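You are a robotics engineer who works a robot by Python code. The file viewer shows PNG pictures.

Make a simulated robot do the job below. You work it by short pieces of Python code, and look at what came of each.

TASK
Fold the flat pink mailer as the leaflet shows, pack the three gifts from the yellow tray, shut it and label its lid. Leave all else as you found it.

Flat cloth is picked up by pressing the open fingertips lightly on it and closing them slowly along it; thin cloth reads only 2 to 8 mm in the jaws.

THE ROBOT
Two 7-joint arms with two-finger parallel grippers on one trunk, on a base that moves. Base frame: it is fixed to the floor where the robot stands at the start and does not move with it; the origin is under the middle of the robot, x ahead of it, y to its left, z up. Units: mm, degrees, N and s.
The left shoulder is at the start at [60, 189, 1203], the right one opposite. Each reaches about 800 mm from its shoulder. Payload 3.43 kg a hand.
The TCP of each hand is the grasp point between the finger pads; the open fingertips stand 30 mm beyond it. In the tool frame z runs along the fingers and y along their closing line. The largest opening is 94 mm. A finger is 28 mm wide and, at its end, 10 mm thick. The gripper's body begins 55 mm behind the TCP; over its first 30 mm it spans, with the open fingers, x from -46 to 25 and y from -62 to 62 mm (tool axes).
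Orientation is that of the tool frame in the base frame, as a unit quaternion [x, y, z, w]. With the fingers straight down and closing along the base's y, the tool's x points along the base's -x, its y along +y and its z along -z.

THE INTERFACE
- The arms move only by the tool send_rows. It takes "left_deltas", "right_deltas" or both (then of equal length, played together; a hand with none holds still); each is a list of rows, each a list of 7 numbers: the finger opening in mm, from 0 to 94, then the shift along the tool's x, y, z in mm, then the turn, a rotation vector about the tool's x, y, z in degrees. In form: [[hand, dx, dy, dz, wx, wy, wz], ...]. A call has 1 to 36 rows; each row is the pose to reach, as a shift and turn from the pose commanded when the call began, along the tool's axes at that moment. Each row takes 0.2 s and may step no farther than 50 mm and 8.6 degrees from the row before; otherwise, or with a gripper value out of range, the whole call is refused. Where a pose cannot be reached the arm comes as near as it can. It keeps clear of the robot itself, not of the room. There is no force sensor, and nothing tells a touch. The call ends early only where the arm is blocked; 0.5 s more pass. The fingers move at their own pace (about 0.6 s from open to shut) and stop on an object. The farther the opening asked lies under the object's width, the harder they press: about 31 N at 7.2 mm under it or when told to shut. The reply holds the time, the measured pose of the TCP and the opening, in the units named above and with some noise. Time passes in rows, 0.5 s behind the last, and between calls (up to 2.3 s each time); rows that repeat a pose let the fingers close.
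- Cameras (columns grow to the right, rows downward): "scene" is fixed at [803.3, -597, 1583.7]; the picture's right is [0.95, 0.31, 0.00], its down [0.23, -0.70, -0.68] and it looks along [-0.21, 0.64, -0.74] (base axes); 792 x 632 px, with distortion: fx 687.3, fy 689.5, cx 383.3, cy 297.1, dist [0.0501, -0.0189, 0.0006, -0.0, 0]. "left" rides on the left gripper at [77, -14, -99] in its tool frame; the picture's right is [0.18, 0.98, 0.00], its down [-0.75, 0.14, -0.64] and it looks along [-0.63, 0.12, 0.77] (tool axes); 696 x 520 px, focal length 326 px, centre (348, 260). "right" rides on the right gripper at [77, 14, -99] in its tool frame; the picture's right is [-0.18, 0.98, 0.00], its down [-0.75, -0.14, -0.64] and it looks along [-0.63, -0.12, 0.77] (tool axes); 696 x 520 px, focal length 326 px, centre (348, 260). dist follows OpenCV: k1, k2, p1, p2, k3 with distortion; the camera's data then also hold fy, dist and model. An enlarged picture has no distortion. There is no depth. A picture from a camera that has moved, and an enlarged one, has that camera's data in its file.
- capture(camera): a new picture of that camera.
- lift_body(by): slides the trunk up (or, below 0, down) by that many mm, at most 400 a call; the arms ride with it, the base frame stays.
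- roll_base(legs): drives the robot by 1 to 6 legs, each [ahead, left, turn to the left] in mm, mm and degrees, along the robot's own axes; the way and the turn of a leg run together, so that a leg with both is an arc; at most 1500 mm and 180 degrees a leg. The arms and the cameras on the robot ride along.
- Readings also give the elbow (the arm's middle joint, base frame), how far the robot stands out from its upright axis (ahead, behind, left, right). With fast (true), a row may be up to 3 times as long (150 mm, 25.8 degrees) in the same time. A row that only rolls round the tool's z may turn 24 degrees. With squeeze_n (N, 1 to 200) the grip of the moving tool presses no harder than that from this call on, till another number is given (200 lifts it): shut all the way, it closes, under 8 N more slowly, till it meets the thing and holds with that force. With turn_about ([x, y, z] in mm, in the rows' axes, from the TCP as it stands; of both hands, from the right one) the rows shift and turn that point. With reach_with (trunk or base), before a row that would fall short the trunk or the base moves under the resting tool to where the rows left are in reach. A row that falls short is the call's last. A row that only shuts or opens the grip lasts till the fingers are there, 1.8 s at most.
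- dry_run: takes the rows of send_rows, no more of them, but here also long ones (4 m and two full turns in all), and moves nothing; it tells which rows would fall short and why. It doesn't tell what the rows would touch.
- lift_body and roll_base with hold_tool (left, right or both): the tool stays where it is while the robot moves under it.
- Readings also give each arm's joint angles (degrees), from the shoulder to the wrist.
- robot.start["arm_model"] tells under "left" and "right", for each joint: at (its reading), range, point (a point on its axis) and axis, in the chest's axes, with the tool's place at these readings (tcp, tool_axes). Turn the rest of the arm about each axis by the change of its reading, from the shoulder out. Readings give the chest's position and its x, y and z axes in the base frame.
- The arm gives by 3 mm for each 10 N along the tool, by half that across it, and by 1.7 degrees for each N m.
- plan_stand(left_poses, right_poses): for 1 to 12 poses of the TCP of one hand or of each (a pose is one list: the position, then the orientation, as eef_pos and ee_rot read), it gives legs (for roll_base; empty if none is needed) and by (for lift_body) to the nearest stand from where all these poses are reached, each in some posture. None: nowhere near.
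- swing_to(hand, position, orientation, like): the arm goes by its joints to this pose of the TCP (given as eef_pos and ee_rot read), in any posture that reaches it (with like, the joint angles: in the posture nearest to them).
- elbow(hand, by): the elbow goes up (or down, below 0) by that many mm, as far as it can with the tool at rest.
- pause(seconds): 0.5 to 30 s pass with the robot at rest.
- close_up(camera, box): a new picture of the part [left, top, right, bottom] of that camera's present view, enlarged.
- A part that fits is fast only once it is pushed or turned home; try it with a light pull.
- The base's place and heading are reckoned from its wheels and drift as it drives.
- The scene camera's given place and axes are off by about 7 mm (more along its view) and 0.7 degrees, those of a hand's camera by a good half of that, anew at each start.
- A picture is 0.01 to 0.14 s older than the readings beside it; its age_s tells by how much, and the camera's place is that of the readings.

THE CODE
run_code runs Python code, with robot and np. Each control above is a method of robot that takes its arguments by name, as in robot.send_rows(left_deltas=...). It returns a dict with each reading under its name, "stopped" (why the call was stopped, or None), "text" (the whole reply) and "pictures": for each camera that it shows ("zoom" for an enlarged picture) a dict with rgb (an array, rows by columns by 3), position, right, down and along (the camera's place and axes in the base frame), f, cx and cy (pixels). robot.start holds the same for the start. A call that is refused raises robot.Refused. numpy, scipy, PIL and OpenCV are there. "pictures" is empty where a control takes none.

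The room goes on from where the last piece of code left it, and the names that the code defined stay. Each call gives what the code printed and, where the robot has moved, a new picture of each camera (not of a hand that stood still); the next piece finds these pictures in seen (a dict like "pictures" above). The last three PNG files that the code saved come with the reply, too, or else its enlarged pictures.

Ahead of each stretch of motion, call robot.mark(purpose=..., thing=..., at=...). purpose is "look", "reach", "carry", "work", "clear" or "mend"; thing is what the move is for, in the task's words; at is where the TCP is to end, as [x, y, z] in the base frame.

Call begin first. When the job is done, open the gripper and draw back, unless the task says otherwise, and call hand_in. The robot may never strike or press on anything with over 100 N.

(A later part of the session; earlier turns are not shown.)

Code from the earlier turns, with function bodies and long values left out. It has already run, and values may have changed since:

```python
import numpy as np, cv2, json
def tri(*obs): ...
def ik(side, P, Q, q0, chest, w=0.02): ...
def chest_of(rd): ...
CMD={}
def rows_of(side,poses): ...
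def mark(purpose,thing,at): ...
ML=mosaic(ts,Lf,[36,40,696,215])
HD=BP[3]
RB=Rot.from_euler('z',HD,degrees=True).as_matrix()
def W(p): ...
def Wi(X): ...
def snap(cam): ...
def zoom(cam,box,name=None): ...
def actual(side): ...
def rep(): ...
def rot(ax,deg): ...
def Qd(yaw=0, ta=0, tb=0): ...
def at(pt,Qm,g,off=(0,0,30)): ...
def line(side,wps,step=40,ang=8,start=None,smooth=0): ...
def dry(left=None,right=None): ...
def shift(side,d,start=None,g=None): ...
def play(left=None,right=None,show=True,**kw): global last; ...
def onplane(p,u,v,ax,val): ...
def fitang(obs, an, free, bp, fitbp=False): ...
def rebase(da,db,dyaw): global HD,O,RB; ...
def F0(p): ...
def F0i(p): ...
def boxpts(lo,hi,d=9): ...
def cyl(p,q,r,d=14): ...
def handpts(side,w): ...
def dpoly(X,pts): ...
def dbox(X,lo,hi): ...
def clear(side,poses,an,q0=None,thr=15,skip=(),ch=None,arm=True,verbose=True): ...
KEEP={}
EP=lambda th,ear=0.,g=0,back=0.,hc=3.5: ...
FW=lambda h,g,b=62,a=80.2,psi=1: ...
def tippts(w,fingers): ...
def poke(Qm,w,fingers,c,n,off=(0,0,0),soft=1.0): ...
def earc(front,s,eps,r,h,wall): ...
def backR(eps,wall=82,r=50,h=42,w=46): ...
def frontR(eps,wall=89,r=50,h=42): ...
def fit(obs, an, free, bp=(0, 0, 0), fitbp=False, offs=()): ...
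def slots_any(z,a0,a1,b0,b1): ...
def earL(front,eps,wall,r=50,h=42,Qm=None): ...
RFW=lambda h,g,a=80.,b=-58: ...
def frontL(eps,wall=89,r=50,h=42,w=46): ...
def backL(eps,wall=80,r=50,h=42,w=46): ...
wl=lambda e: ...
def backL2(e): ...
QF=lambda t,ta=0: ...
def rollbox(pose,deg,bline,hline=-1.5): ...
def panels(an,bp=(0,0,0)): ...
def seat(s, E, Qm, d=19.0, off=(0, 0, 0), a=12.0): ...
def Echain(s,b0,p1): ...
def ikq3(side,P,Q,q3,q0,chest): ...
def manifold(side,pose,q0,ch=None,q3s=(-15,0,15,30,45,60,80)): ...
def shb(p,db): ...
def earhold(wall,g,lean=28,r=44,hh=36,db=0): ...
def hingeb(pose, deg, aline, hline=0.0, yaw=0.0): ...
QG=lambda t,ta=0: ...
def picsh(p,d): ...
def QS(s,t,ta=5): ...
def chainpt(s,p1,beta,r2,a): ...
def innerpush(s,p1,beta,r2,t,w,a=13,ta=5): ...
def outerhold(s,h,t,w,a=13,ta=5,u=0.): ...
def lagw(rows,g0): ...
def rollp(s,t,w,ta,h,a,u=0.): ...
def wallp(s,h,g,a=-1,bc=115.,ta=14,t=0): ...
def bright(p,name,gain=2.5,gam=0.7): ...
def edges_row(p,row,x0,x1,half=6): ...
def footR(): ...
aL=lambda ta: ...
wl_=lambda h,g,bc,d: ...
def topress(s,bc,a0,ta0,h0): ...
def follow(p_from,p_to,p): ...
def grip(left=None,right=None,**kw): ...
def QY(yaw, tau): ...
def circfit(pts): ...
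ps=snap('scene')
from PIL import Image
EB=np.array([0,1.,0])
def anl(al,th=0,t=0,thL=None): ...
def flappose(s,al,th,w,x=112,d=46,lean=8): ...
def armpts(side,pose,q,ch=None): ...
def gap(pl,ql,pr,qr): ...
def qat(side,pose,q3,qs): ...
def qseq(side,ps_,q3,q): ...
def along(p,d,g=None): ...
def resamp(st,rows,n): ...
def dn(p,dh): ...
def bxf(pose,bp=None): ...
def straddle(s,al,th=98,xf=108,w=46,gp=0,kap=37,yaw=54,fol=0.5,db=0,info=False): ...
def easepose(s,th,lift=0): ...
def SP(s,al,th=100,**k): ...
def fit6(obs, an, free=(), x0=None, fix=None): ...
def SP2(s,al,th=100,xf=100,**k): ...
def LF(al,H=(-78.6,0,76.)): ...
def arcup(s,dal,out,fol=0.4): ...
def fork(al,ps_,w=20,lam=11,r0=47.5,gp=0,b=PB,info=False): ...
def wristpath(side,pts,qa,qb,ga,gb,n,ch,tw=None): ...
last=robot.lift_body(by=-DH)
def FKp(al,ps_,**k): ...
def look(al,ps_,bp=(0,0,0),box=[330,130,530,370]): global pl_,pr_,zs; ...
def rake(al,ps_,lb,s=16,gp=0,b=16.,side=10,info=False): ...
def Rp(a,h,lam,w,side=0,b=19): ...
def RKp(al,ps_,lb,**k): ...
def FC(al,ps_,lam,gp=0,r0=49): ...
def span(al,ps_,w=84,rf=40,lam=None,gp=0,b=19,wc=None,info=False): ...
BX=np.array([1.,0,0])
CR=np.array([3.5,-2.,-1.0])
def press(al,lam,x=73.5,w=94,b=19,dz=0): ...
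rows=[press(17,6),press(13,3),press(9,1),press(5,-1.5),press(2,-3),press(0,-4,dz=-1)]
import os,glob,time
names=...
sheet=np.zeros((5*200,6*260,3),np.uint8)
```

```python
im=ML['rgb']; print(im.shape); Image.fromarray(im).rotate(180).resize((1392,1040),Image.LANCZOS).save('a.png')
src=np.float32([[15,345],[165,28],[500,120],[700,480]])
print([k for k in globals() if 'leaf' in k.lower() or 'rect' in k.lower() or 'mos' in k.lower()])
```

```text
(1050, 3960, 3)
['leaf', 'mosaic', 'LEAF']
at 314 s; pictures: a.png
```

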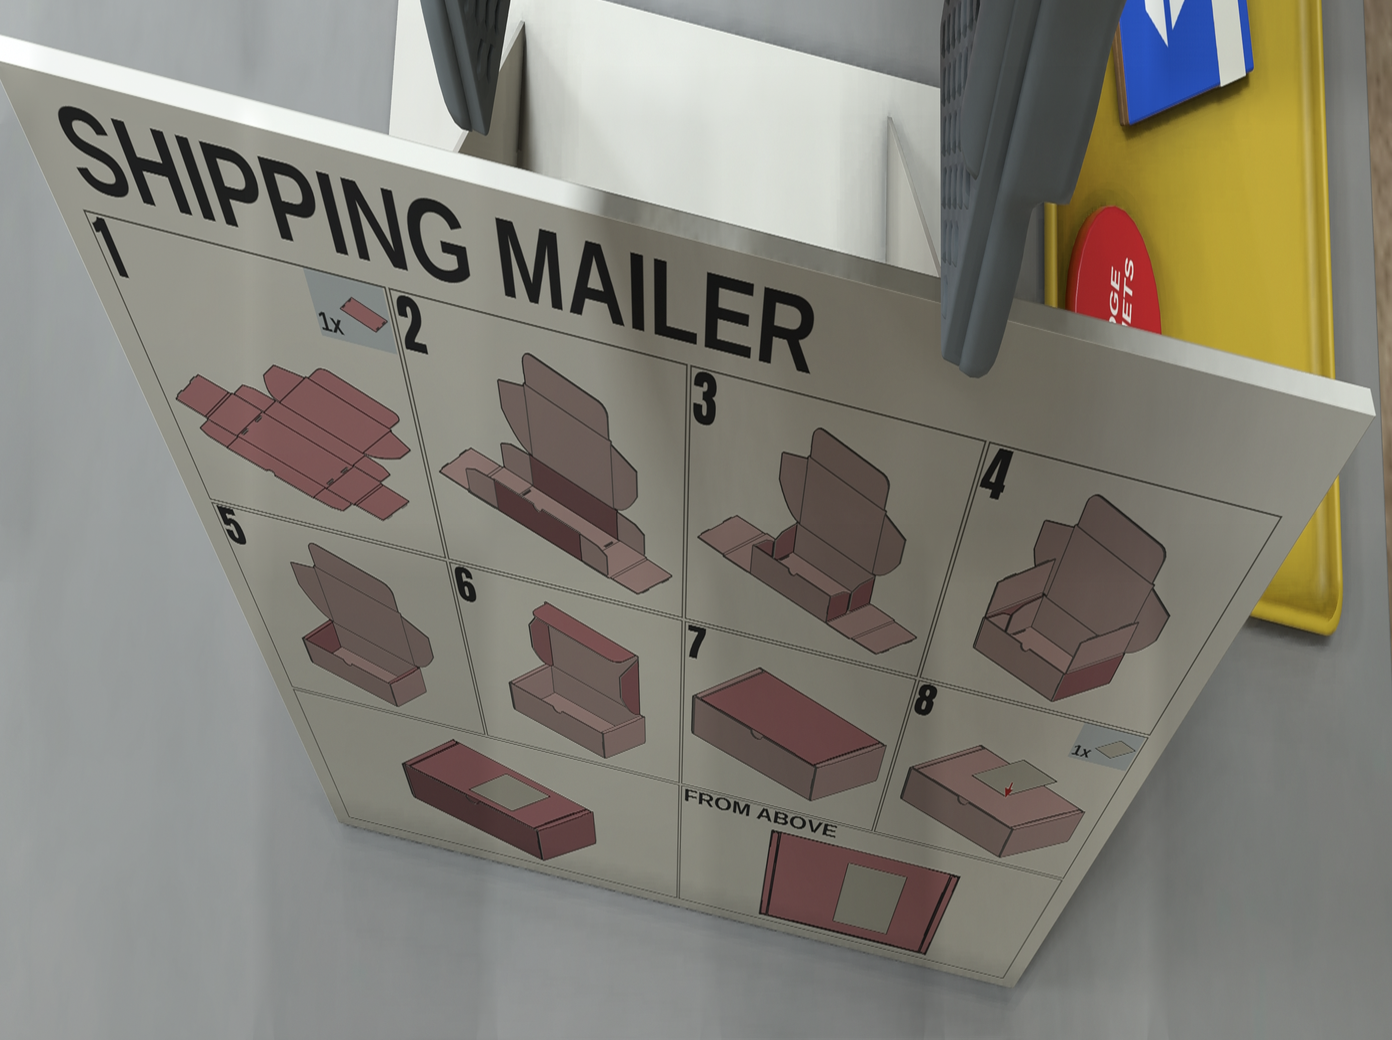

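```python
def crop(p,box,s,name):
    l,t,r,b=box; im=cv2.resize(p['rgb'][t:b,l:r],None,fx=s,fy=s,interpolation=cv2.INTER_CUBIC); Image.fromarray(im).save(name)
def quad(p,guess,half=3.0):
    g=cv2.cvtColor(p['rgb'],cv2.COLOR_RGB2GRAY).astype(np.float32); from scipy.ndimage import map_coordinates
    G=np.array(guess,float); cen=G.mean(0); lines=[]
    for i in range(4):
        a,b=G[i],G[(i+1)%4]; d=(b-a)/np.linalg.norm(b-a); n=np.array([d[1],-d[0]]); n=n if n@(a-cen)>0 else -n; pts=[]
        for t in np.linspace(0.08,0.92,30):
            c=a+(b-a)*t; s=np.linspace(-half,half,41); v=map_coordinates(g,(c[None]+s[:,None]*n)[:,::-1].T,order=1); gr=np.clip(-np.gradient(v),0,None)**3
            pts.append(c+n*(gr@s)/gr.sum())
        vx,vy,x0,y0=cv2.fitLine(np.float32(pts),cv2.DIST_HUBER,0,0.01,0.01).ravel(); lines.append(np.cross([x0,y0,1],[x0+vx,y0+vy,1]))
    out=[np.cross(lines[i-1],lines[i]) for i in range(4)]; return np.array([o[:2]/o[2] for o in out])
# order: rear-right(-a,-b), rear-left, front-left, front-right
q2=quad(KEEP['labL2'],np.array([(341,256),(325,367),(147,316),(142,195)])/1.5-0.17)
q3=quad(KEEP['labL3'],np.array([(731,293),(864,284),(814,442),(703,449)])/1.5-0.17)
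print(q2,q3)
LC=[]
for i in range(4):
    X,e=tri((KEEP['labL2'],*q2[i]),(KEEP['labL3'],*q3[i])); print(Wi(X),e); LC.append(Wi(X))
for h in (76,78,80,82):
    print(h,np.round([onplane(KEEP['labL2'],*u,'h',h)[:2] for u in q2],1).tolist(),np.round([onplane(KEEP['labL3'],*u,'h',h)[:2] for u in q3],1).tolist())
crop(KEEP['labL2'],(70,90,310,290),4,'a.png'); crop(KEEP['labL3'],(420,120,640,320),4,'b.png'); crop(KEEP['labL4'],(500,0,696,170),4,'c.png')
```

```text
[[226.6 171.7]
 [215.6 245.2]
 [ 97.1 210.4]
 [ 94.4 129.3]] [[486.5 195.4]
 [575.8 188.6]
 [541.1 293.7]
 [468.  299.4]]
[  9.2 198.4  67.3] [0.1 0.1]
[ 20.6 275.5  67.9] [0.2 0.2]
[136.6 258.7  66.4] [0.2 0.2]
[124.1 181.   67.1] [0.2 0.2]
76 [[6.0, 196.0], [17.3, 271.2], [129.0, 254.3], [117.4, 179.1]] [[5.0, 194.7], [16.4, 269.6], [127.4, 252.4], [116.0, 177.7]]
78 [[5.3, 195.4], [16.5, 270.2], [127.4, 253.3], [115.9, 178.7]] [[4.0, 193.9], [15.3, 268.2], [125.5, 251.2], [114.2, 177.0]]
80 [[4.6, 194.9], [15.7, 269.1], [125.9, 252.3], [114.5, 178.2]] [[3.0, 193.0], [14.2, 266.8], [123.6, 249.9], [112.3, 176.3]]
82 [[3.9, 194.3], [14.9, 268.0], [124.3, 251.4], [113.0, 177.8]] [[2.0, 192.2], [13.1, 265.4], [121.6, 248.6], [110.4, 175.6]]
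at 314 s; pictures: a.png, b.png, c.png
```

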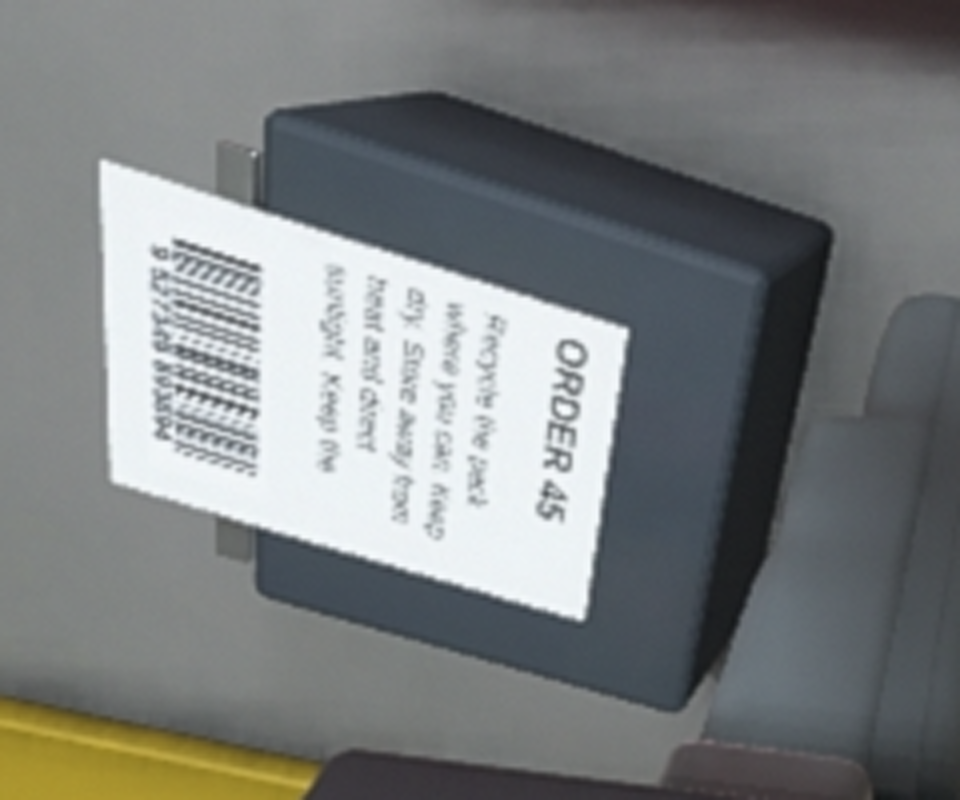

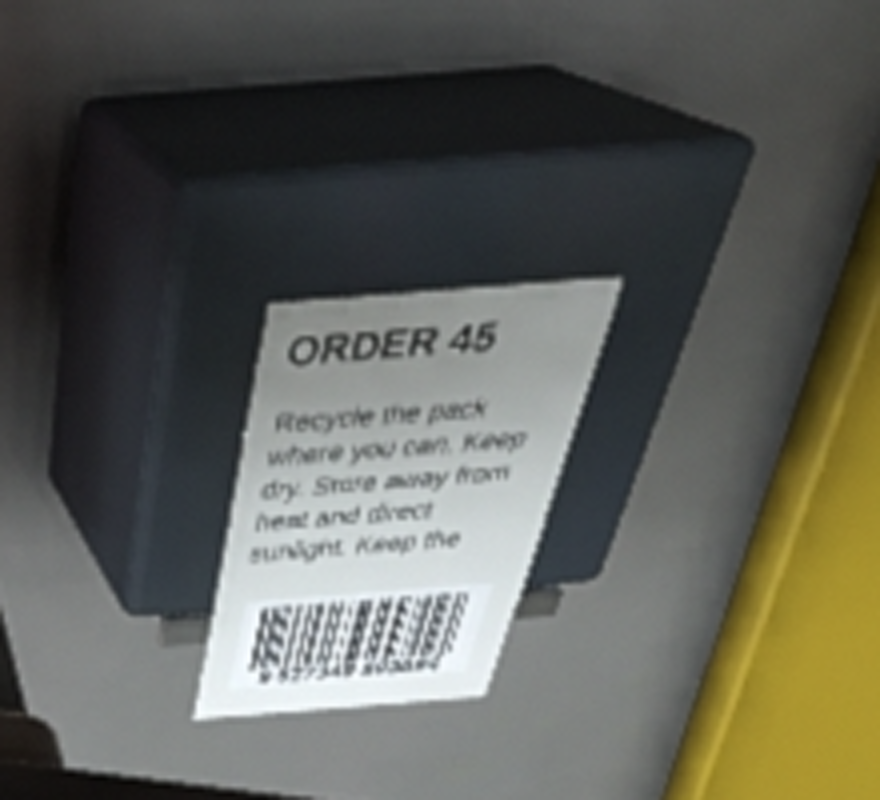

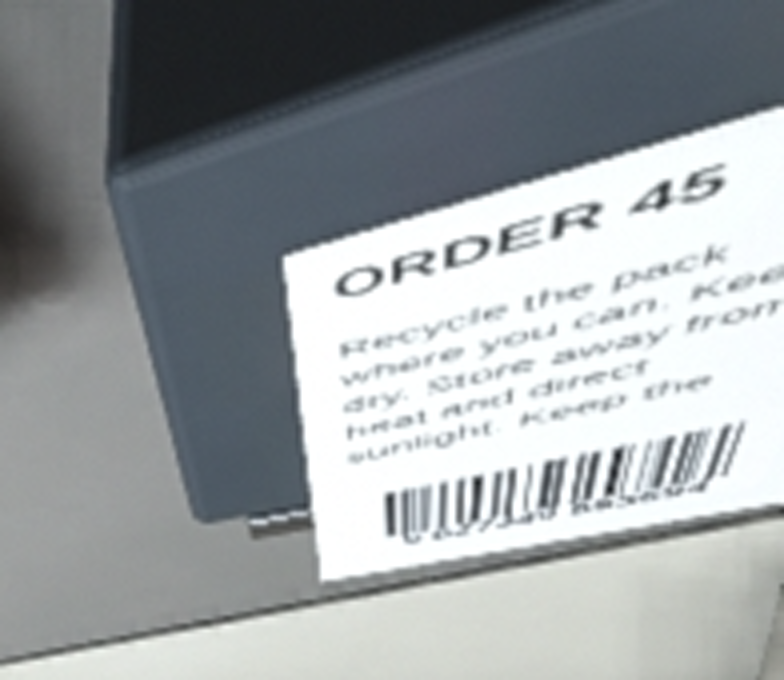

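```python
A2=lambda u,v:(70+(u+.5)/4-.5,90+(v+.5)/4-.5); A3=lambda u,v:(420+(u+.5)/4-.5,120+(v+.5)/4-.5); A4=lambda u,v:(500+(u+.5)/4-.5,(v+.5)/4-.5)
L2,L3,L4,L5=[KEEP['labL%d'%i] for i in (2,3,4,5)]
def t3(name,*o):
    X,e=tri(*o); print(name,Wi(X).round(1),e.round(1)); return Wi(X)
t3('lab rear-right',(L2,*q2[0]),(L3,*q3[0]),(L4,*A4(284,256)))
t3('lab front-right',(L2,*q2[3]),(L3,*q3[3]),(L4,*A4(321,581)))
t3('disp top rear-right',(L2,*A2(765,275)),(L3,*A3(182,185)),(L4,*A4(118,178)))
t3('disp top front-right',(L2,*A2(268,112)),(L3,*A3(130,612)),(L4,*A4(197,521)))
t3('disp top front-left',(L2,*A2(257,595)),(L3,*A3(600,580)))
t3('disp top rear-left',(L2,*A2(682,710)),(L3,*A3(753,145)))
t3('bar front-right',(L2,*A2(219,140)),(L3,*A3(164,646)),(L4,*A4(252,538)))
t3('bar front-left',(L2,*A2(217,553)),(L3,*A3(555,613)))
zl=zoom('scene',[335,120,455,216],'z1.png')
Image.fromarray(KEEP['labS']['rgb']).save('a.png')
```

```text
lab rear-right [  4.9 194.7  76.8] [1.2 0.4 0.8]
lab front-right [116.  177.8  76.4] [1.4 0.3 1.1]
disp top rear-right [-23.5 178.7  73.9] [0.9 0.7 0.2]
disp top front-right [ 79.5 163.   74.9] [1.5 0.6 1.3]
disp top front-left [103.1 282.3  68.4] [0.2 0.2]
disp top rear-left [ -6.5 292.5  74.7] [0.5 0.5]
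bar front-right [ 90.5 170.4  76. ] [0.9 0.3 1.1]
bar front-left [112.4 273.1  66.9] [0. 0.]
at 314 s; pictures: z1.png, a.png
```

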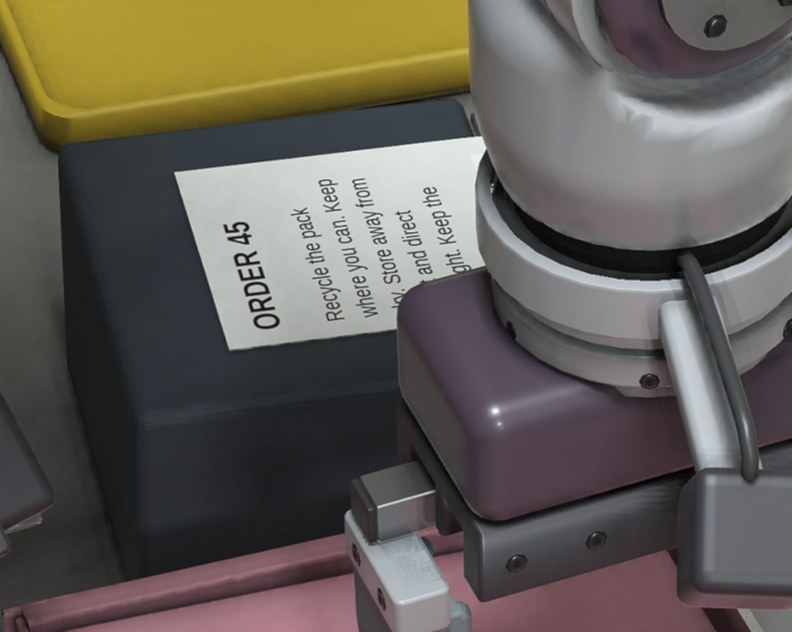

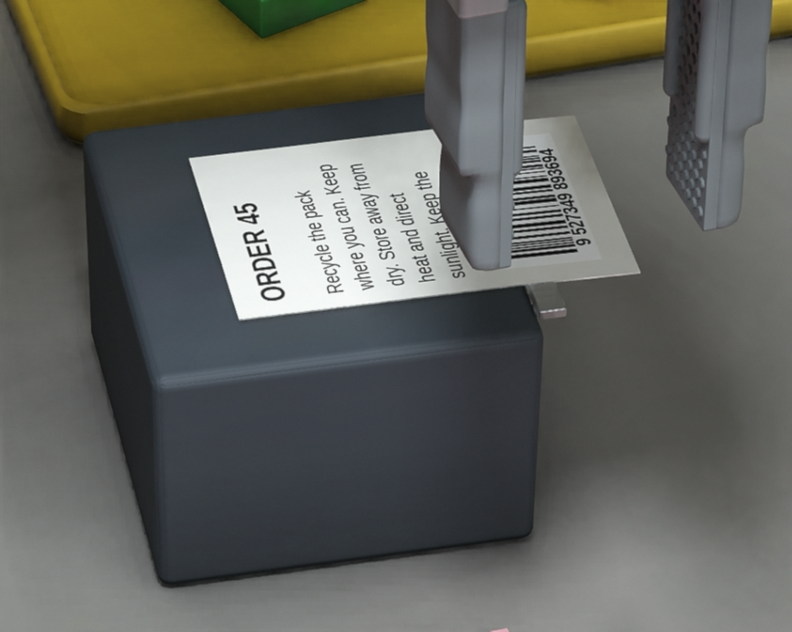

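```python
LS=KEEP['labS']
qs_=quad(LS,[(239,320),(190,158),(574,116),(640,273)],half=5)
print('old',np.round([onplane(LS,*u,'h',76.5)[:2] for u in qs_],1).tolist())
print('new',onplane(zl,229,350,'h',76.5),onplane(zl,175,172,'h',76.5))
for i in range(4): t3('corner%d'%i,(LS,*qs_[i]),(L2,*q2[i]),(L3,*q3[i]))
print('bar',onplane(LS,566,313,'h',75),onplane(LS,543,315,'h',75),'disp bottom',onplane(LS,163,585,'h',-1.5),onplane(LS,533,536,'h',-1.5),'top',onplane(LS,155,385,'h',75),onplane(LS,541,335,'h',75))
print('tray',[onplane(ps,u,v,'h',16).round() for u,v in ((322,87),(341,133),(523,105),(489,62))])
print('stand',[onplane(ps,u,v,'h',0).round() for u,v in ((483,128),(582,277),(689,254))])
print(KEEP['labL']['rgb'].shape); Image.fromarray(KEEP['labL']['rgb']).save('a.png')
```

```text
old [[7.1, 193.7], [18.7, 269.0], [130.4, 250.5], [119.1, 176.1]]
new [  7.  193.5  76.5] [ 18.8 268.3  76.5]
corner0 [  7.1 196.3  73.7] [1.1 0.4 1. ]
corner1 [ 18.9 272.6  73.1] [1.2 0.5 1. ]
corner2 [132.8 256.3  71.3] [0.7 0.3 0.8]
corner3 [120.3 179.7  72.5] [1.  0.4 0.9]
bar [ 93.3 167.4  75. ] [ 87.1 168.7  75. ] disp bottom [-20.7 181.8  -1.5] [ 86.3 165.4  -1.5] top [-22.9 176.4  75. ] [ 83.2 160.8  75. ]
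tray [array([ 36., 567.,  16.]), array([ 23., 401.,  16.]), array([392., 367.,  16.]), array([402., 539.,  16.])]
stand [array([295., 344.,   0.]), array([264., -73.,   0.]), array([452., -87.,   0.])]
(520, 696, 3)
at 314 s; pictures: a.png
```

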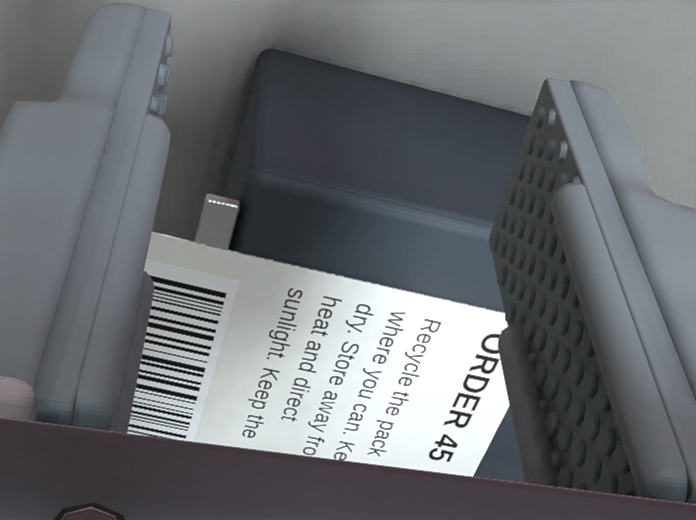

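```python
YL=-8.7; U_=rot('z',YL)@np.array([1.,0,0]); V_=rot('z',YL)@EB; FC_=np.array([124.,215.5,75.5]); UP=np.array([0,0,1.])
def Qside(yaw,tilt,roll,cam=1):
    # tool points toward -b (turned by yaw), wrist up by tilt; roll>0: the robot-side end goes down; cam=+1: camera away from the robot
    z=-EB; x=np.array([cam,0,0.]); Q0=np.c_[x,np.cross(z,x),z]
    return rot('z',yaw)@rot('a',tilt)@rot('b',-roll)@Q0
def G(cam,tilt=4,dyaw=0,back=0,w=30): return at(FC_-9*U_+(19+back)*V_+back*np.tan(np.radians(tilt))*UP,Qside(YL+dyaw,tilt,0,cam),w)
ch=chest_of(last); qL=np.array(last['left_joint angles'])
def best(side,pose,c2,seeds):
    r=[ik(side,pose[0],pose[1],s,c2) for s in seeds]; r=[x for x in r if x[1]<1]
    return np.round(r[0][0]).astype(int).tolist() if r else None
seeds=[[20,90,15,60,-100,-100,q7] for q7 in (-140,-45,45,140)]
for da,db,dh in ((0,0,-200),(0,0,-260),(0,0,-320),(0,100,-200),(0,100,-260),(0,150,-200),(0,150,-260),(25,150,-200),(25,100,-230)):
    c2=(ch[0]+RB@np.array([da,db,dh]),ch[1])
    print(da,db,dh,[best('left',G(cam),c2,seeds) for cam in (1,-1)],'place',[best('left',at((40,41,140),Qside(0,4,34,cam),0),c2,seeds) for cam in (1,-1)])
print('bag',[onplane(ps,u,v,'h',-799.7).round() for u,v in ((200,237),(255,215),(160,220),(262,190))],'table legs',[onplane(ps,u,v,'h',-799.7).round() for u,v in ((290,257),(308,325))])
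print('base corners',[onplane(ps,u,v,'h',-620).round() for u,v in ((280,388),(318,520),(140,405))])
print('chest heading',ch[1]-HD)
```

```text
0 0 -200 [[21, 96, 0, 47, -113, -102, -55], [21, 97, -3, 48, -113, -102, 125]] place [[-3, 61, 18, 92, -83, -85, -116], [-3, 65, 12, 96, -83, -85, 64]]
0 0 -260 [[21, 82, 3, 59, -113, -101, -57], [21, 84, 0, 61, -113, -101, 123]] place [[-3, 52, 16, 100, -84, -85, -112], [-3, 55, 10, 104, -84, -85, 67]]
0 0 -320 [[21, 72, 3, 67, -113, -102, -55], [21, 73, 0, 69, -113, -102, 124]] place [[-3, 43, 14, 106, -84, -84, -106], [-3, 46, 8, 109, -84, -84, 73]]
0 100 -200 [[10, 91, 3, 55, -104, -94, -59], [10, 92, 0, 57, -104, -94, 121]] place [[-17, 64, 16, 87, -70, -81, -111], [-17, 67, 10, 91, -70, -81, 68]]
0 100 -260 [[10, 78, 5, 65, -104, -94, -59], [10, 80, 1, 67, -104, -94, 120]] place [[-17, 54, 15, 94, -70, -80, -108], [-17, 57, 9, 98, -70, -80, 71]]
0 150 -200 [[4, 90, 3, 56, -99, -91, -59], [4, 92, 0, 58, -99, -91, 121]] place [[-24, 66, 14, 82, -64, -78, -108], [-24, 69, 9, 86, -64, -78, 71]]
0 150 -260 [[4, 78, 5, 66, -99, -91, -59], [4, 80, 1, 68, -99, -91, 120]] place [[-24, 57, 13, 89, -65, -77, -105], [-24, 59, 8, 93, -65, -77, 74]]
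25 150 -200 [[4, 85, 7, 64, -99, -90, -65], [4, 87, 3, 66, -99, -90, 114]] place [[-25, 64, 16, 87, -62, -80, -112], [-25, 67, 10, 91, -62, -80, 67]]
25 100 -230 [[10, 79, 7, 68, -105, -92, -66], [10, 81, 3, 71, -105, -92, 114]] place [[-19, 57, 17, 96, -68, -82, -114], [-19, 60, 11, 100, -68, -82, 65]]
bag [array([-268., 1134., -800.]), array([ -70., 1180., -800.]), array([-379., 1264., -800.]), array([ -15., 1304., -800.])] table legs [array([ -11.,  940., -800.]), array([ -37.,  643., -800.])]
base corners [array([-185.,  326., -620.]), array([-194.,  -27., -620.]), array([-509.,  394., -620.])]
chest heading -4.351944797501488
at 314 s; pictures: none, as the robot has not moved
```

```python
print(F0(FC_),F0(np.array([-23.5,178.7,74])),F0(np.array([-6.5,292.5,74])))
DH=220; ANS=anl(-1.5,89,88); ANS['f']=85
def Gp(back=0,w=30,tilt=4,dz=0): return at(FC_-9*U_+(19.5+back)*V_+(back*np.tan(np.radians(tilt))+dz)*UP,Qside(YL,tilt,0,-1),w)
preG=Gp(36); hiG=dn(preG,DH)
c=tuple(CMD['left']); l1=(c[0]+RB@np.array([-10,14,30.]),c[1],4.)
q1=qat('left',l1,8,qL); qh=qat('left',hiG,3,[21,92,0,52,-113,-102,124]); print(q1,qh,Wi(hiG[0]))
wp,qw=wristpath('left',[Wi(l1[0]),(-105,110,220),(0,230,290),Wi(hiG[0])],q1,qh,4,30,12,ch); wp[-1]=hiG
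PL=line('left',[l1]+wp,step=36,ang=8)
c=tuple(CMD['right']); RW=(W((85,-50,180)),RB@Qd(90,0,0),0.)
PR=line('right',[(c[0]+RB@np.array([2,-2,30.]),c[1],94.),RW],step=20,ang=8,smooth=20)
print(len(PL),len(PR)); PR=resamp(CMD['right'],PR,9)
print(np.round([np.r_[Wi(p[0]),p[2]] for p in PL]).tolist()); print(np.round(qw)[::3])
ql=clear('left',PL,ANS,thr=25); qr=clear('right',PR,ANS,thr=15); print(gap(PL,ql,PR,qr))
c2=(ch[0]-[0,0,DH],ch[1]); clear('left',[preG,Gp(0)],ANS,thr=30,q0=qh,ch=c2); clear('right',[RW],ANS,thr=30,ch=c2)
dry(PL,PR)
```

```text
[107.  366.8  75.5] [-37.6 319.9  74. ] [-28.5 434.6  74. ]
[-33.3  88.4   8.  112.8 -23.7 -72.9  60.1] [  24.5   93.4    3.    40.2 -114.4 -106.3  128.9] [128.  301.3 300.1]
17 6
[[-112.0, 55.0, 108.0, 4.0], [-109.0, 68.0, 131.0, 6.0], [-103.0, 82.0, 152.0, 7.0], [-95.0, 96.0, 171.0, 9.0], [-87.0, 111.0, 188.0, 10.0], [-75.0, 127.0, 204.0, 12.0], [-62.0, 144.0, 220.0, 14.0], [-46.0, 162.0, 235.0, 15.0], [-26.0, 183.0, 250.0, 17.0], [-3.0, 206.0, 264.0, 20.0], [21.0, 227.0, 275.0, 22.0], [44.0, 245.0, 284.0, 24.0], [63.0, 260.0, 289.0, 25.0], [81.0, 272.0, 293.0, 27.0], [98.0, 283.0, 297.0, 28.0], [113.0, 292.0, 298.0, 29.0], [128.0, 301.0, 300.0, 30.0]]
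[[ -26.   85.    8.  119.  -31.  -76.   66.]
 [  -1.   82.    6.  126.  -54.  -84.   83.]
 [  19.   84.    5.  116.  -77.  -92.  100.]
 [  25.   87.    4.   81.  -99. -101.  117.]]
left 17 rows; near: {('fing', 'b'): (11.7, 0), ('fing', 'lid'): (11.7, 0)} ('q end', array([  24.5,  102.2,  -16.3,   51.8, -114.7, -105.8,  127.8]), 'max dq', array([ 6.3,  3.7,  3.7, 10.8,  7.7,  2.9,  5.7]))
right 9 rows; near: {('fing', 'lid'): (11.3, 0)} ('q end', array([ -4.8,  73.5,  -6.2,  90.5,  -0. ,  22.3, -89.6]), 'max dq', array([1.3, 1.7, 0.7, 1.2, 0.4, 2.5, 1. ]))
[ 44.  60.  81.  88.  98. 114. 131. 149. 171. 185. 198. 214. 228. 242. 255. 265. 274.]
left 2 rows; near: {('body', 'table'): (20.6, 1)} ('q end', array([  20.9,   88.3,    7. ,   46.8, -112.8, -101.9,  124.7]), 'max dq', array([3.6, 5.1, 4. , 6.6, 1.7, 4.3, 4.2]))
right 1 rows; near: {} 
17 rows: every row is in reach
at 314 s; pictures: scene
```

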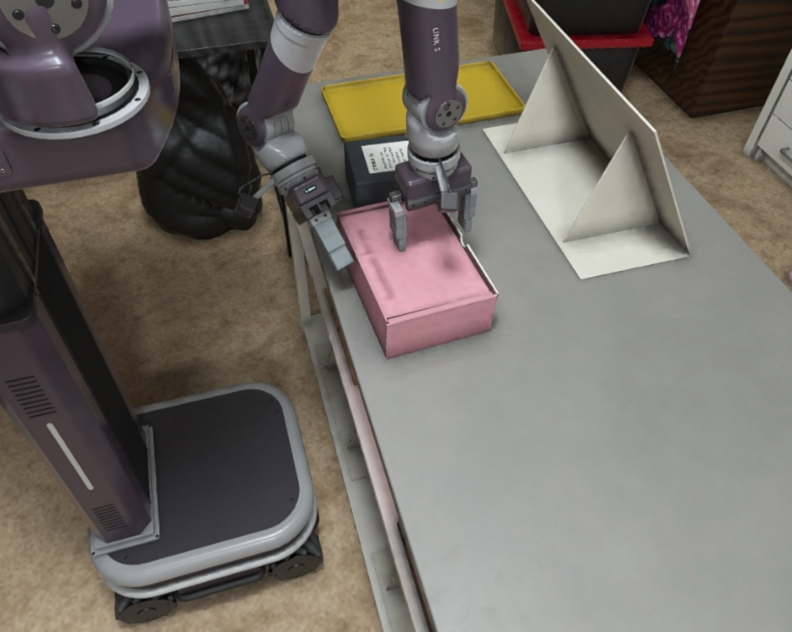

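```python
mark('reach',"the label's free end",preG[0])
ok=play(PL,PR)
pl_=snap('left'); pr_=snap('right'); zs=zoom('scene',[320,120,530,370],'zs.png')
z1=zoom('scene',[455,260,525,330],'z1.png')
```

```text
left tcp [127.4 306.3 301.7] err [-0.7  5.   1.6] roterr [-0.3  0.1  0.1] w 29.6 q [24.5, 99.6, -13.9, 53.0, -115.0, -105.6, 126.7]
right tcp [ 80.4 -48.2 179.2] err [-4.6  1.8 -0.8] roterr [0.  0.2 0.1] w 0.1 q [-4.4, 71.9, -4.7, 91.8, 0.2, 21.1, -89.8]
t 318.5 chest [-402.6  142.6  544.3]
at 318 s; pictures: scene, right, left, zs.png, z1.png
```

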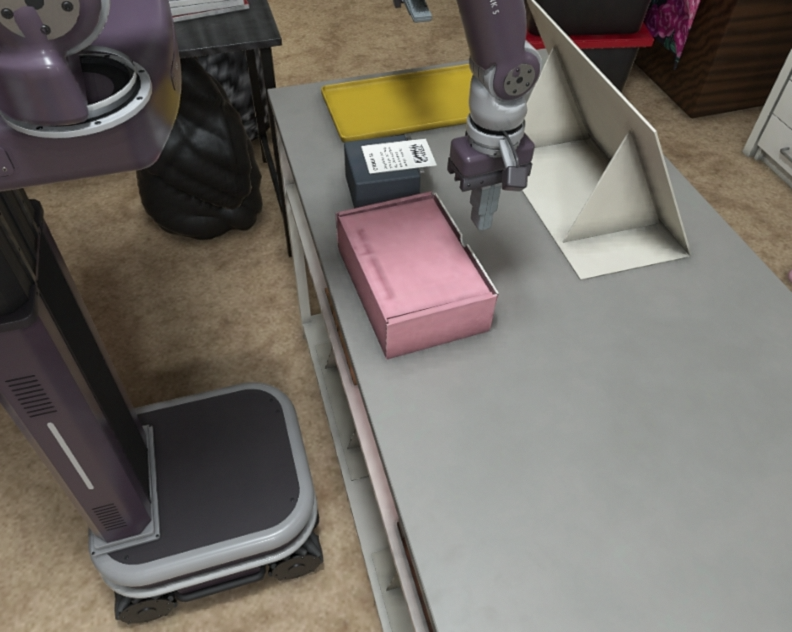

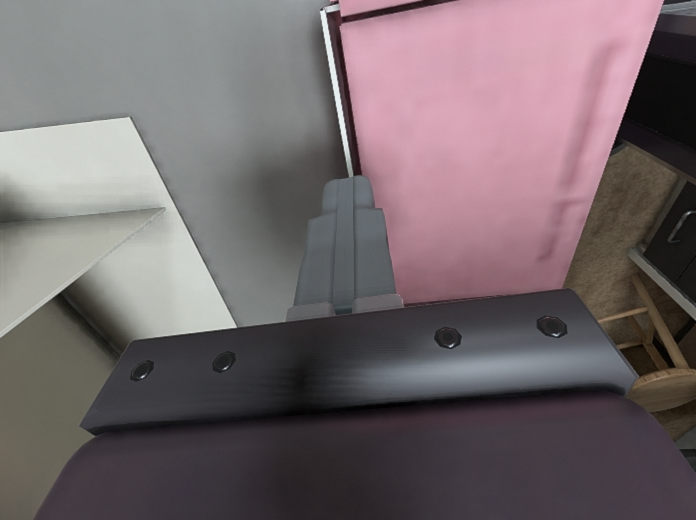

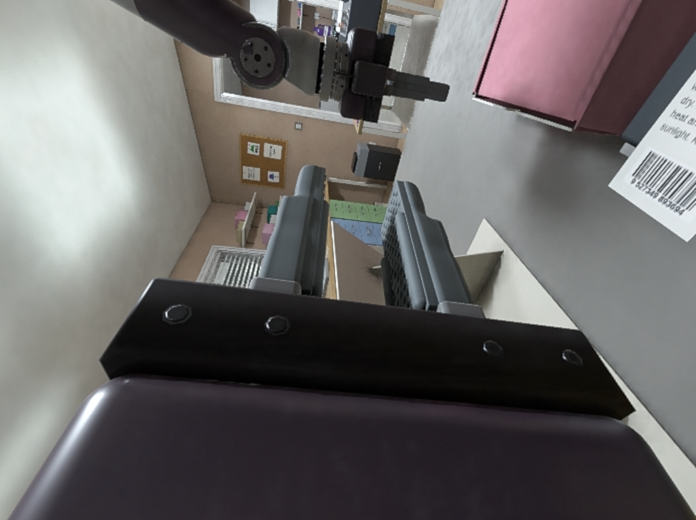

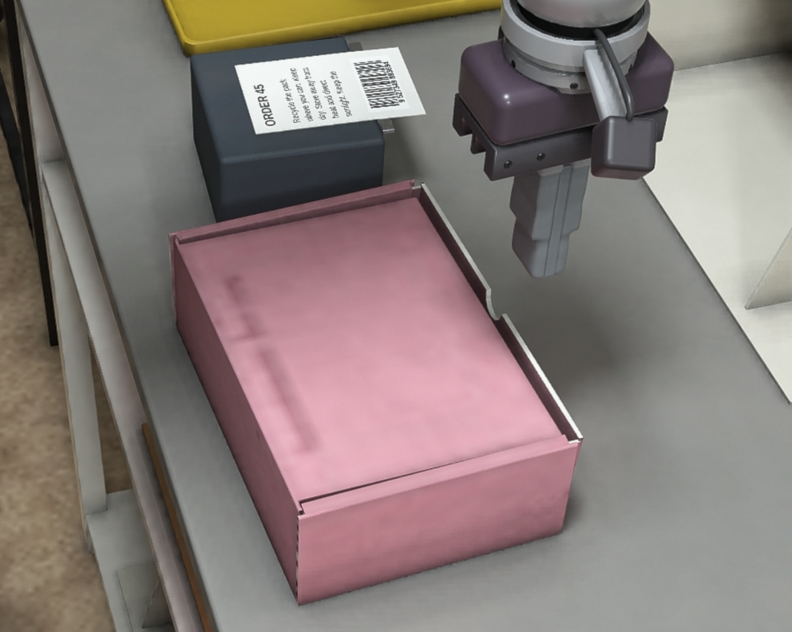

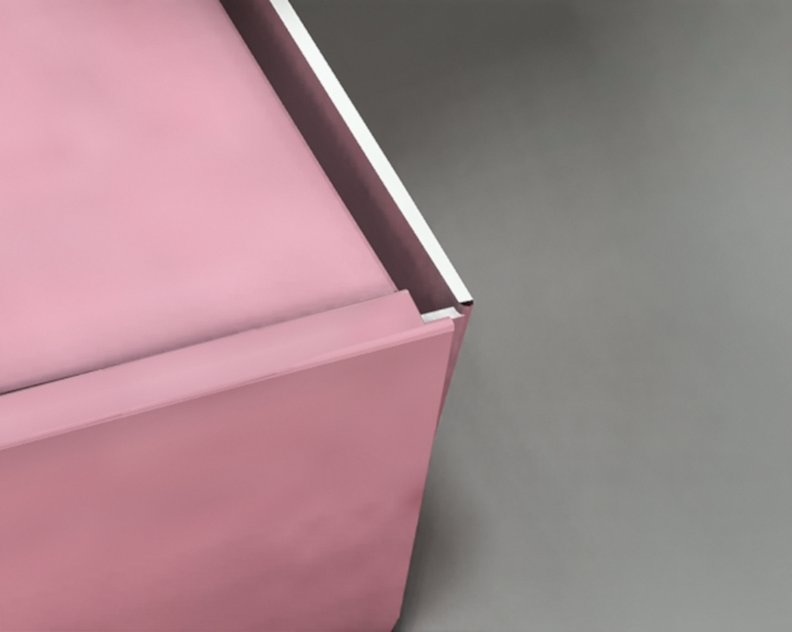

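```python
KEEP['labL6']=pl_; KEEP['boxS']=zs
zl=zoom('left',[576,120,696,260],'z2.png')
print(onplane(pl_,609,185,'h',75.5),onplane(pl_,688,241,'h',75.5))
t3('front-right',(pl_,609,185),(L2,*q2[3]),(L3,*q3[3]),(L4,*A4(321,581)))
a0={s:actual(s)[0] for s in ('left','right')}; z0=np.array(last['chest position'])
mark('reach',"the label's free end",preG[0])
last=robot.lift_body(by=-200,hold_tool='right'); print(last['stopped'],np.array(last['chest position'])-z0); print(last['text'][:300])
for s in ('left','right'): print((actual(s)[0]-a0[s])@RB)
CMD['left']=list(dn(CMD['left'],-200)); rep(); ch=chest_of(last)
pl_=snap('left'); zs=zoom('scene',[320,60,530,270],'zs.png')
```

```text
[118.4 176.1  75.5] [129.8 251.2  75.5]
front-right [117.1 177.7  75.9] [1.3 1.4 0.8 1.3]
None [  -0.9   -1.4 -199.5]
time: 322.1
left_eef_pos: [518.0, 443.0, 901.7]
left_ee_rot: [-0.194, 0.704, -0.659, 0.181]
left_width: 29.6
left_joint angles: [24.4, 102.4, -19.7, 55.7, -114.9, -105.7, 127.0]
left_elbow: [307.2, 438.2, 1096.0]
right_eef_pos: [706.0, 139.4, 978.1]
right_ee_rot: [0.904, -0.428, -0.001, 0.002]
right
[  -0.6   -0.8 -200. ]
[ 0.2  0.8 -0.4]
left tcp [126.7 305.5 101.7] err [-1.3  4.2  1.6] roterr [-0.2  0.1  0.1] w 29.6 q [24.4, 102.4, -19.7, 55.7, -114.9, -105.7, 127.0]
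right tcp [ 80.6 -47.3 178.7] err [-4.4  2.7 -1.3] roterr [0.1 0.3 0.1] w 0.1 q [-4.4, 45.8, -10.3, 103.0, 0.1, 41.5, -89.7]
t 322.1 chest [-404.2  142.1  344.8]
at 322 s; pictures: scene, left, z2.png, zs.png
```

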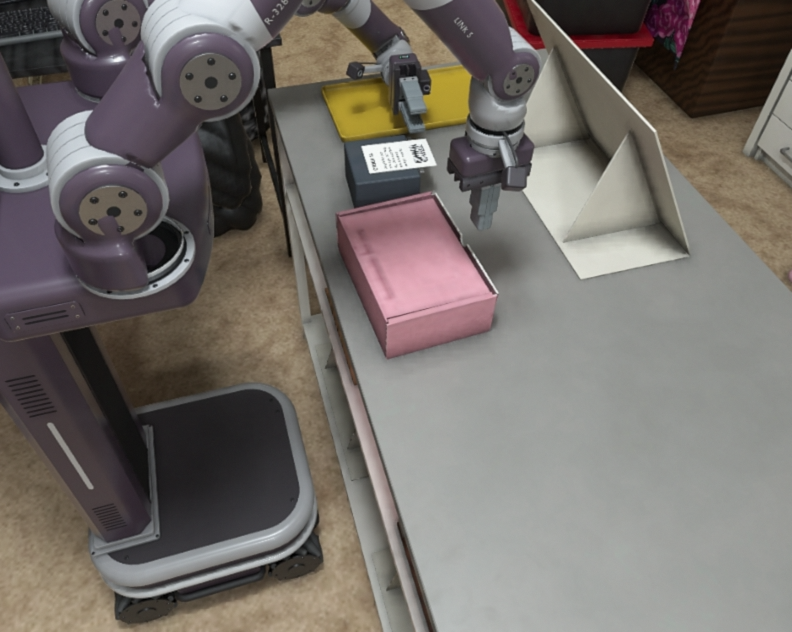

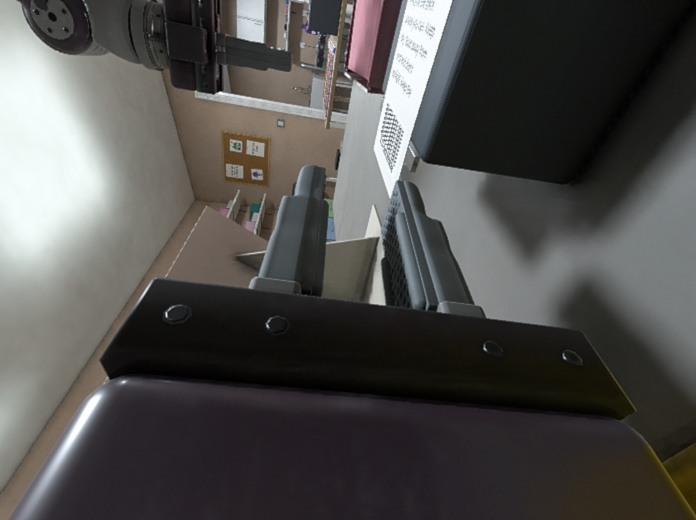

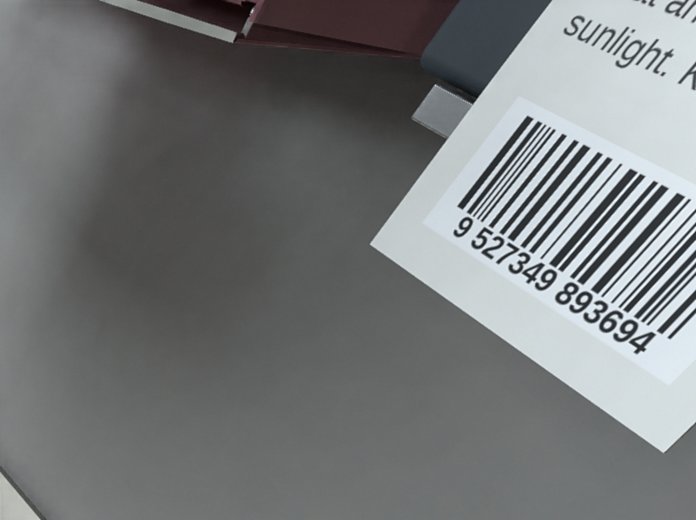

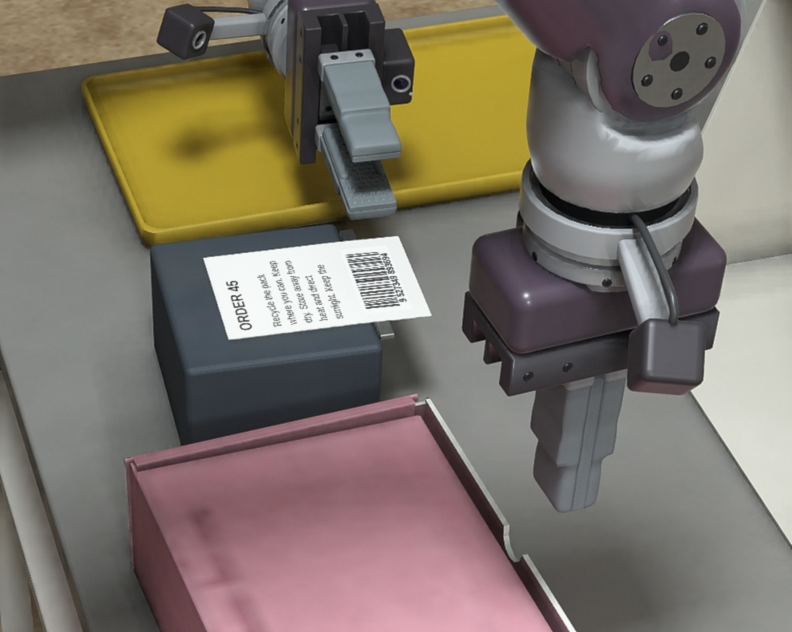

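```python
z2=zoom('left',[350,100,460,210],'z2.png'); L6=zl
```

```text
at 322 s; pictures: z2.png
```

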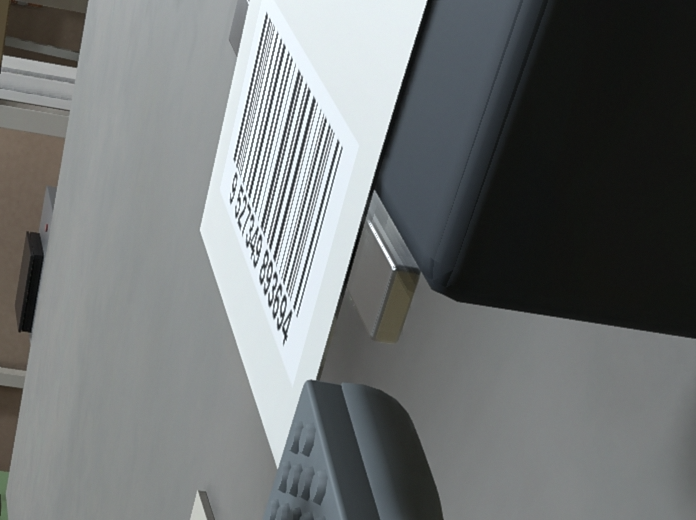

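```python
FR=t3('front-right',(L6,370.5,244),(z2,200,231))
FL=onplane(L6,663.5,452,'h',FR[2]); print('front-left',FL)
print('left edge',onplane(z2,428,0,'h',FR[2]),onplane(z2,318,380,'h',FR[2]),' front edge',onplane(z2,278,467,'h',FR[2]))
br=onplane(L6,412,118,'h',FR[2]-1); bl=onplane(z2,374,341,'h',FR[2]-1); print('bar front',br,bl, 'u:',(br-FR)@U_,(bl-FL)@U_)
P,Q=actual('left'); print('in tool',Q.T@(W(FR)-P),Q.T@(W(FL)-P))
print(np.degrees(np.arctan2(-(FL-FR)[0],(FL-FR)[1])),np.linalg.norm(FL-FR))
```

```text
front-right [118.9 175.4  75. ] [0.2 0.2]
front-left [130.5 250.7  75. ]
left edge [ 78.2 255.7  75. ] [116.6 252.2  75. ]  front edge [129.4 245.7  75. ]
bar front [ 93.4 166.7  74. ] [108.5 263.9  74. ] u: -23.90247410728847 -23.712454901761646
in tool [-11.8  18.  131.3] [-12.   23.1  55.3]
-8.723509131868582 76.19177657046801
at 322 s; pictures: none, as the robot has not moved
```

```python
CL=np.array([1.3,-3.2,-1.6])
def Gp(back=0,w=30,tilt=4,dz=0): return shift('left',CL,start=at(FL-6.5*U_+(-19+back)*V_+((back-9)*np.tan(np.radians(tilt))+dz)*UP,Qside(YL,tilt,0,-1),w))
rows=[Gp(37,dz=9),Gp(26,dz=1),Gp(12),Gp(3),Gp(0)]
print(np.round([Wi(p[0]) for p in rows]).tolist(),Wi(CMD['left'][0]))
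txt=robot.dry_run(left_deltas=rows_of('left',rows))['text']; print(txt)
mark('reach',"the label's free end",rows[-1][0])
ok=play(rows,None)
P,Q=actual('left'); print('label corners in tool',Q.T@(W(FR)-P),Q.T@(W(FL)-P),'bar',Q.T@(W(bl)-P))
z2=zoom('left',[280,100,440,260],'z2.png'); zs=zoom('scene',[350,100,470,200],'zs.png')
```

```text
[[133.0, 296.0, 86.0], [131.0, 285.0, 78.0], [129.0, 271.0, 76.0], [127.0, 262.0, 75.0], [127.0, 259.0, 75.0]] [128.  301.3 100.1]
every row is in reach
left tcp [127.1 261.9  75.3] err [0.1 2.6 0.5] roterr [-0.1 -0.   0.1] w 29.6 q [19.9, 103.4, -17.6, 56.4, -112.0, -101.5, 124.5]
right tcp [ 80.7 -47.3 178.7] err [-4.3  2.7 -1.3] roterr [0.1 0.3 0.1] w 0.1 q [-4.4, 45.8, -10.3, 102.9, 0.1, 41.6, -89.7]
t 323.4 chest [-404.1  141.8  344.8]
label corners in tool [-4.9 -5.5 86.6] [-5.  -0.3 10.6] bar [18.7  1.3  0.9]
at 323 s; pictures: scene, left, z2.png, zs.png
```

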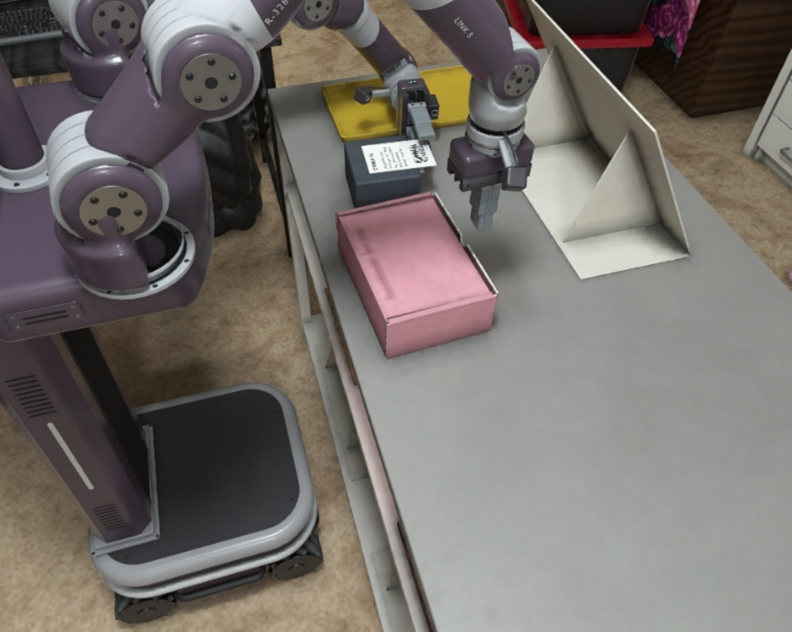

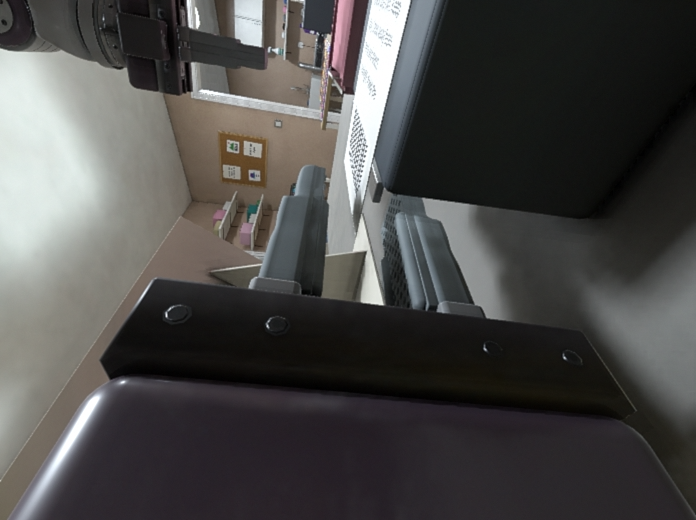

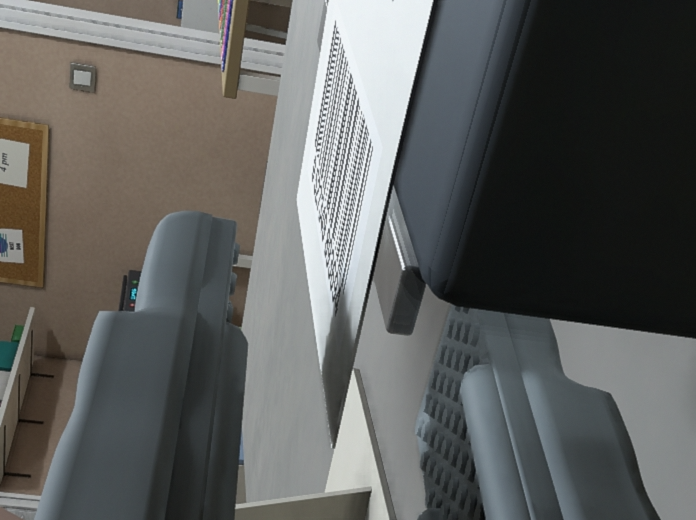

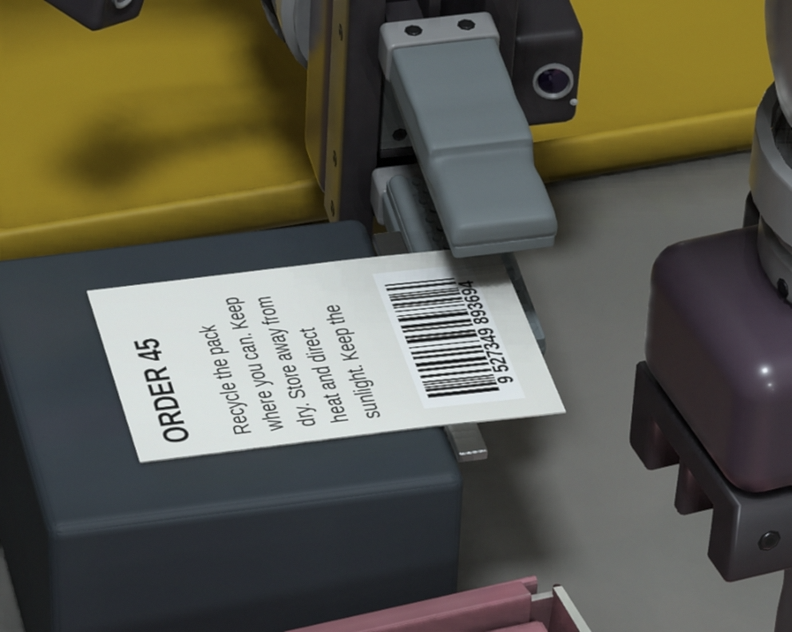

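```python
ok=grip(left=0,squeeze_n=200)
G0=tuple(CMD['left']); Pg,Qg=actual('left')
z1=zoom('left',[280,100,440,260],'z1.png')
mark('carry',"the label, off the dispenser",shift('left',14*U_+16*UP)[0])
rows=[shift('left',d*U_+h*UP,start=G0) for d,h in ((2,2),(7,7),(14,16))]
ok=play(rows,None)
z2=zoom('left',[240,0,480,260],'z2.png'); zs=zoom('scene',[335,95,475,215],'zs.png')
```

```text
left tcp [126.6 262.6  77.9] err [-0.4  3.3  3.1] roterr [-0.4  0.2  0.1] w 0.0 q [19.9, 103.5, -17.6, 56.1, -111.8, -101.8, 124.9]
right tcp [ 80.3 -47.5 178.7] err [-4.7  2.5 -1.3] roterr [0.1 0.3 0.1] w 0.1 q [-4.4, 45.9, -10.3, 102.9, 0.1, 41.6, -89.7]
t 324.0 chest [-404.7  142.3  344.8]
left tcp [139.7 260.   93.1] err [-1.1  2.8  2.3] roterr [-0.2  0.1  0.1] w 0.0 q [19.3, 103.0, -18.2, 53.7, -110.8, -102.6, 128.4]
right tcp [ 80.6 -47.3 178.7] err [-4.4  2.7 -1.3] roterr [0.1 0.3 0.1] w 0.1 q [-4.4, 45.8, -10.3, 102.9, 0.1, 41.6, -89.7]
t 325.2 chest [-404.2  142.5  344.7]
at 325 s; pictures: scene, left, z1.png, z2.png, zs.png
```

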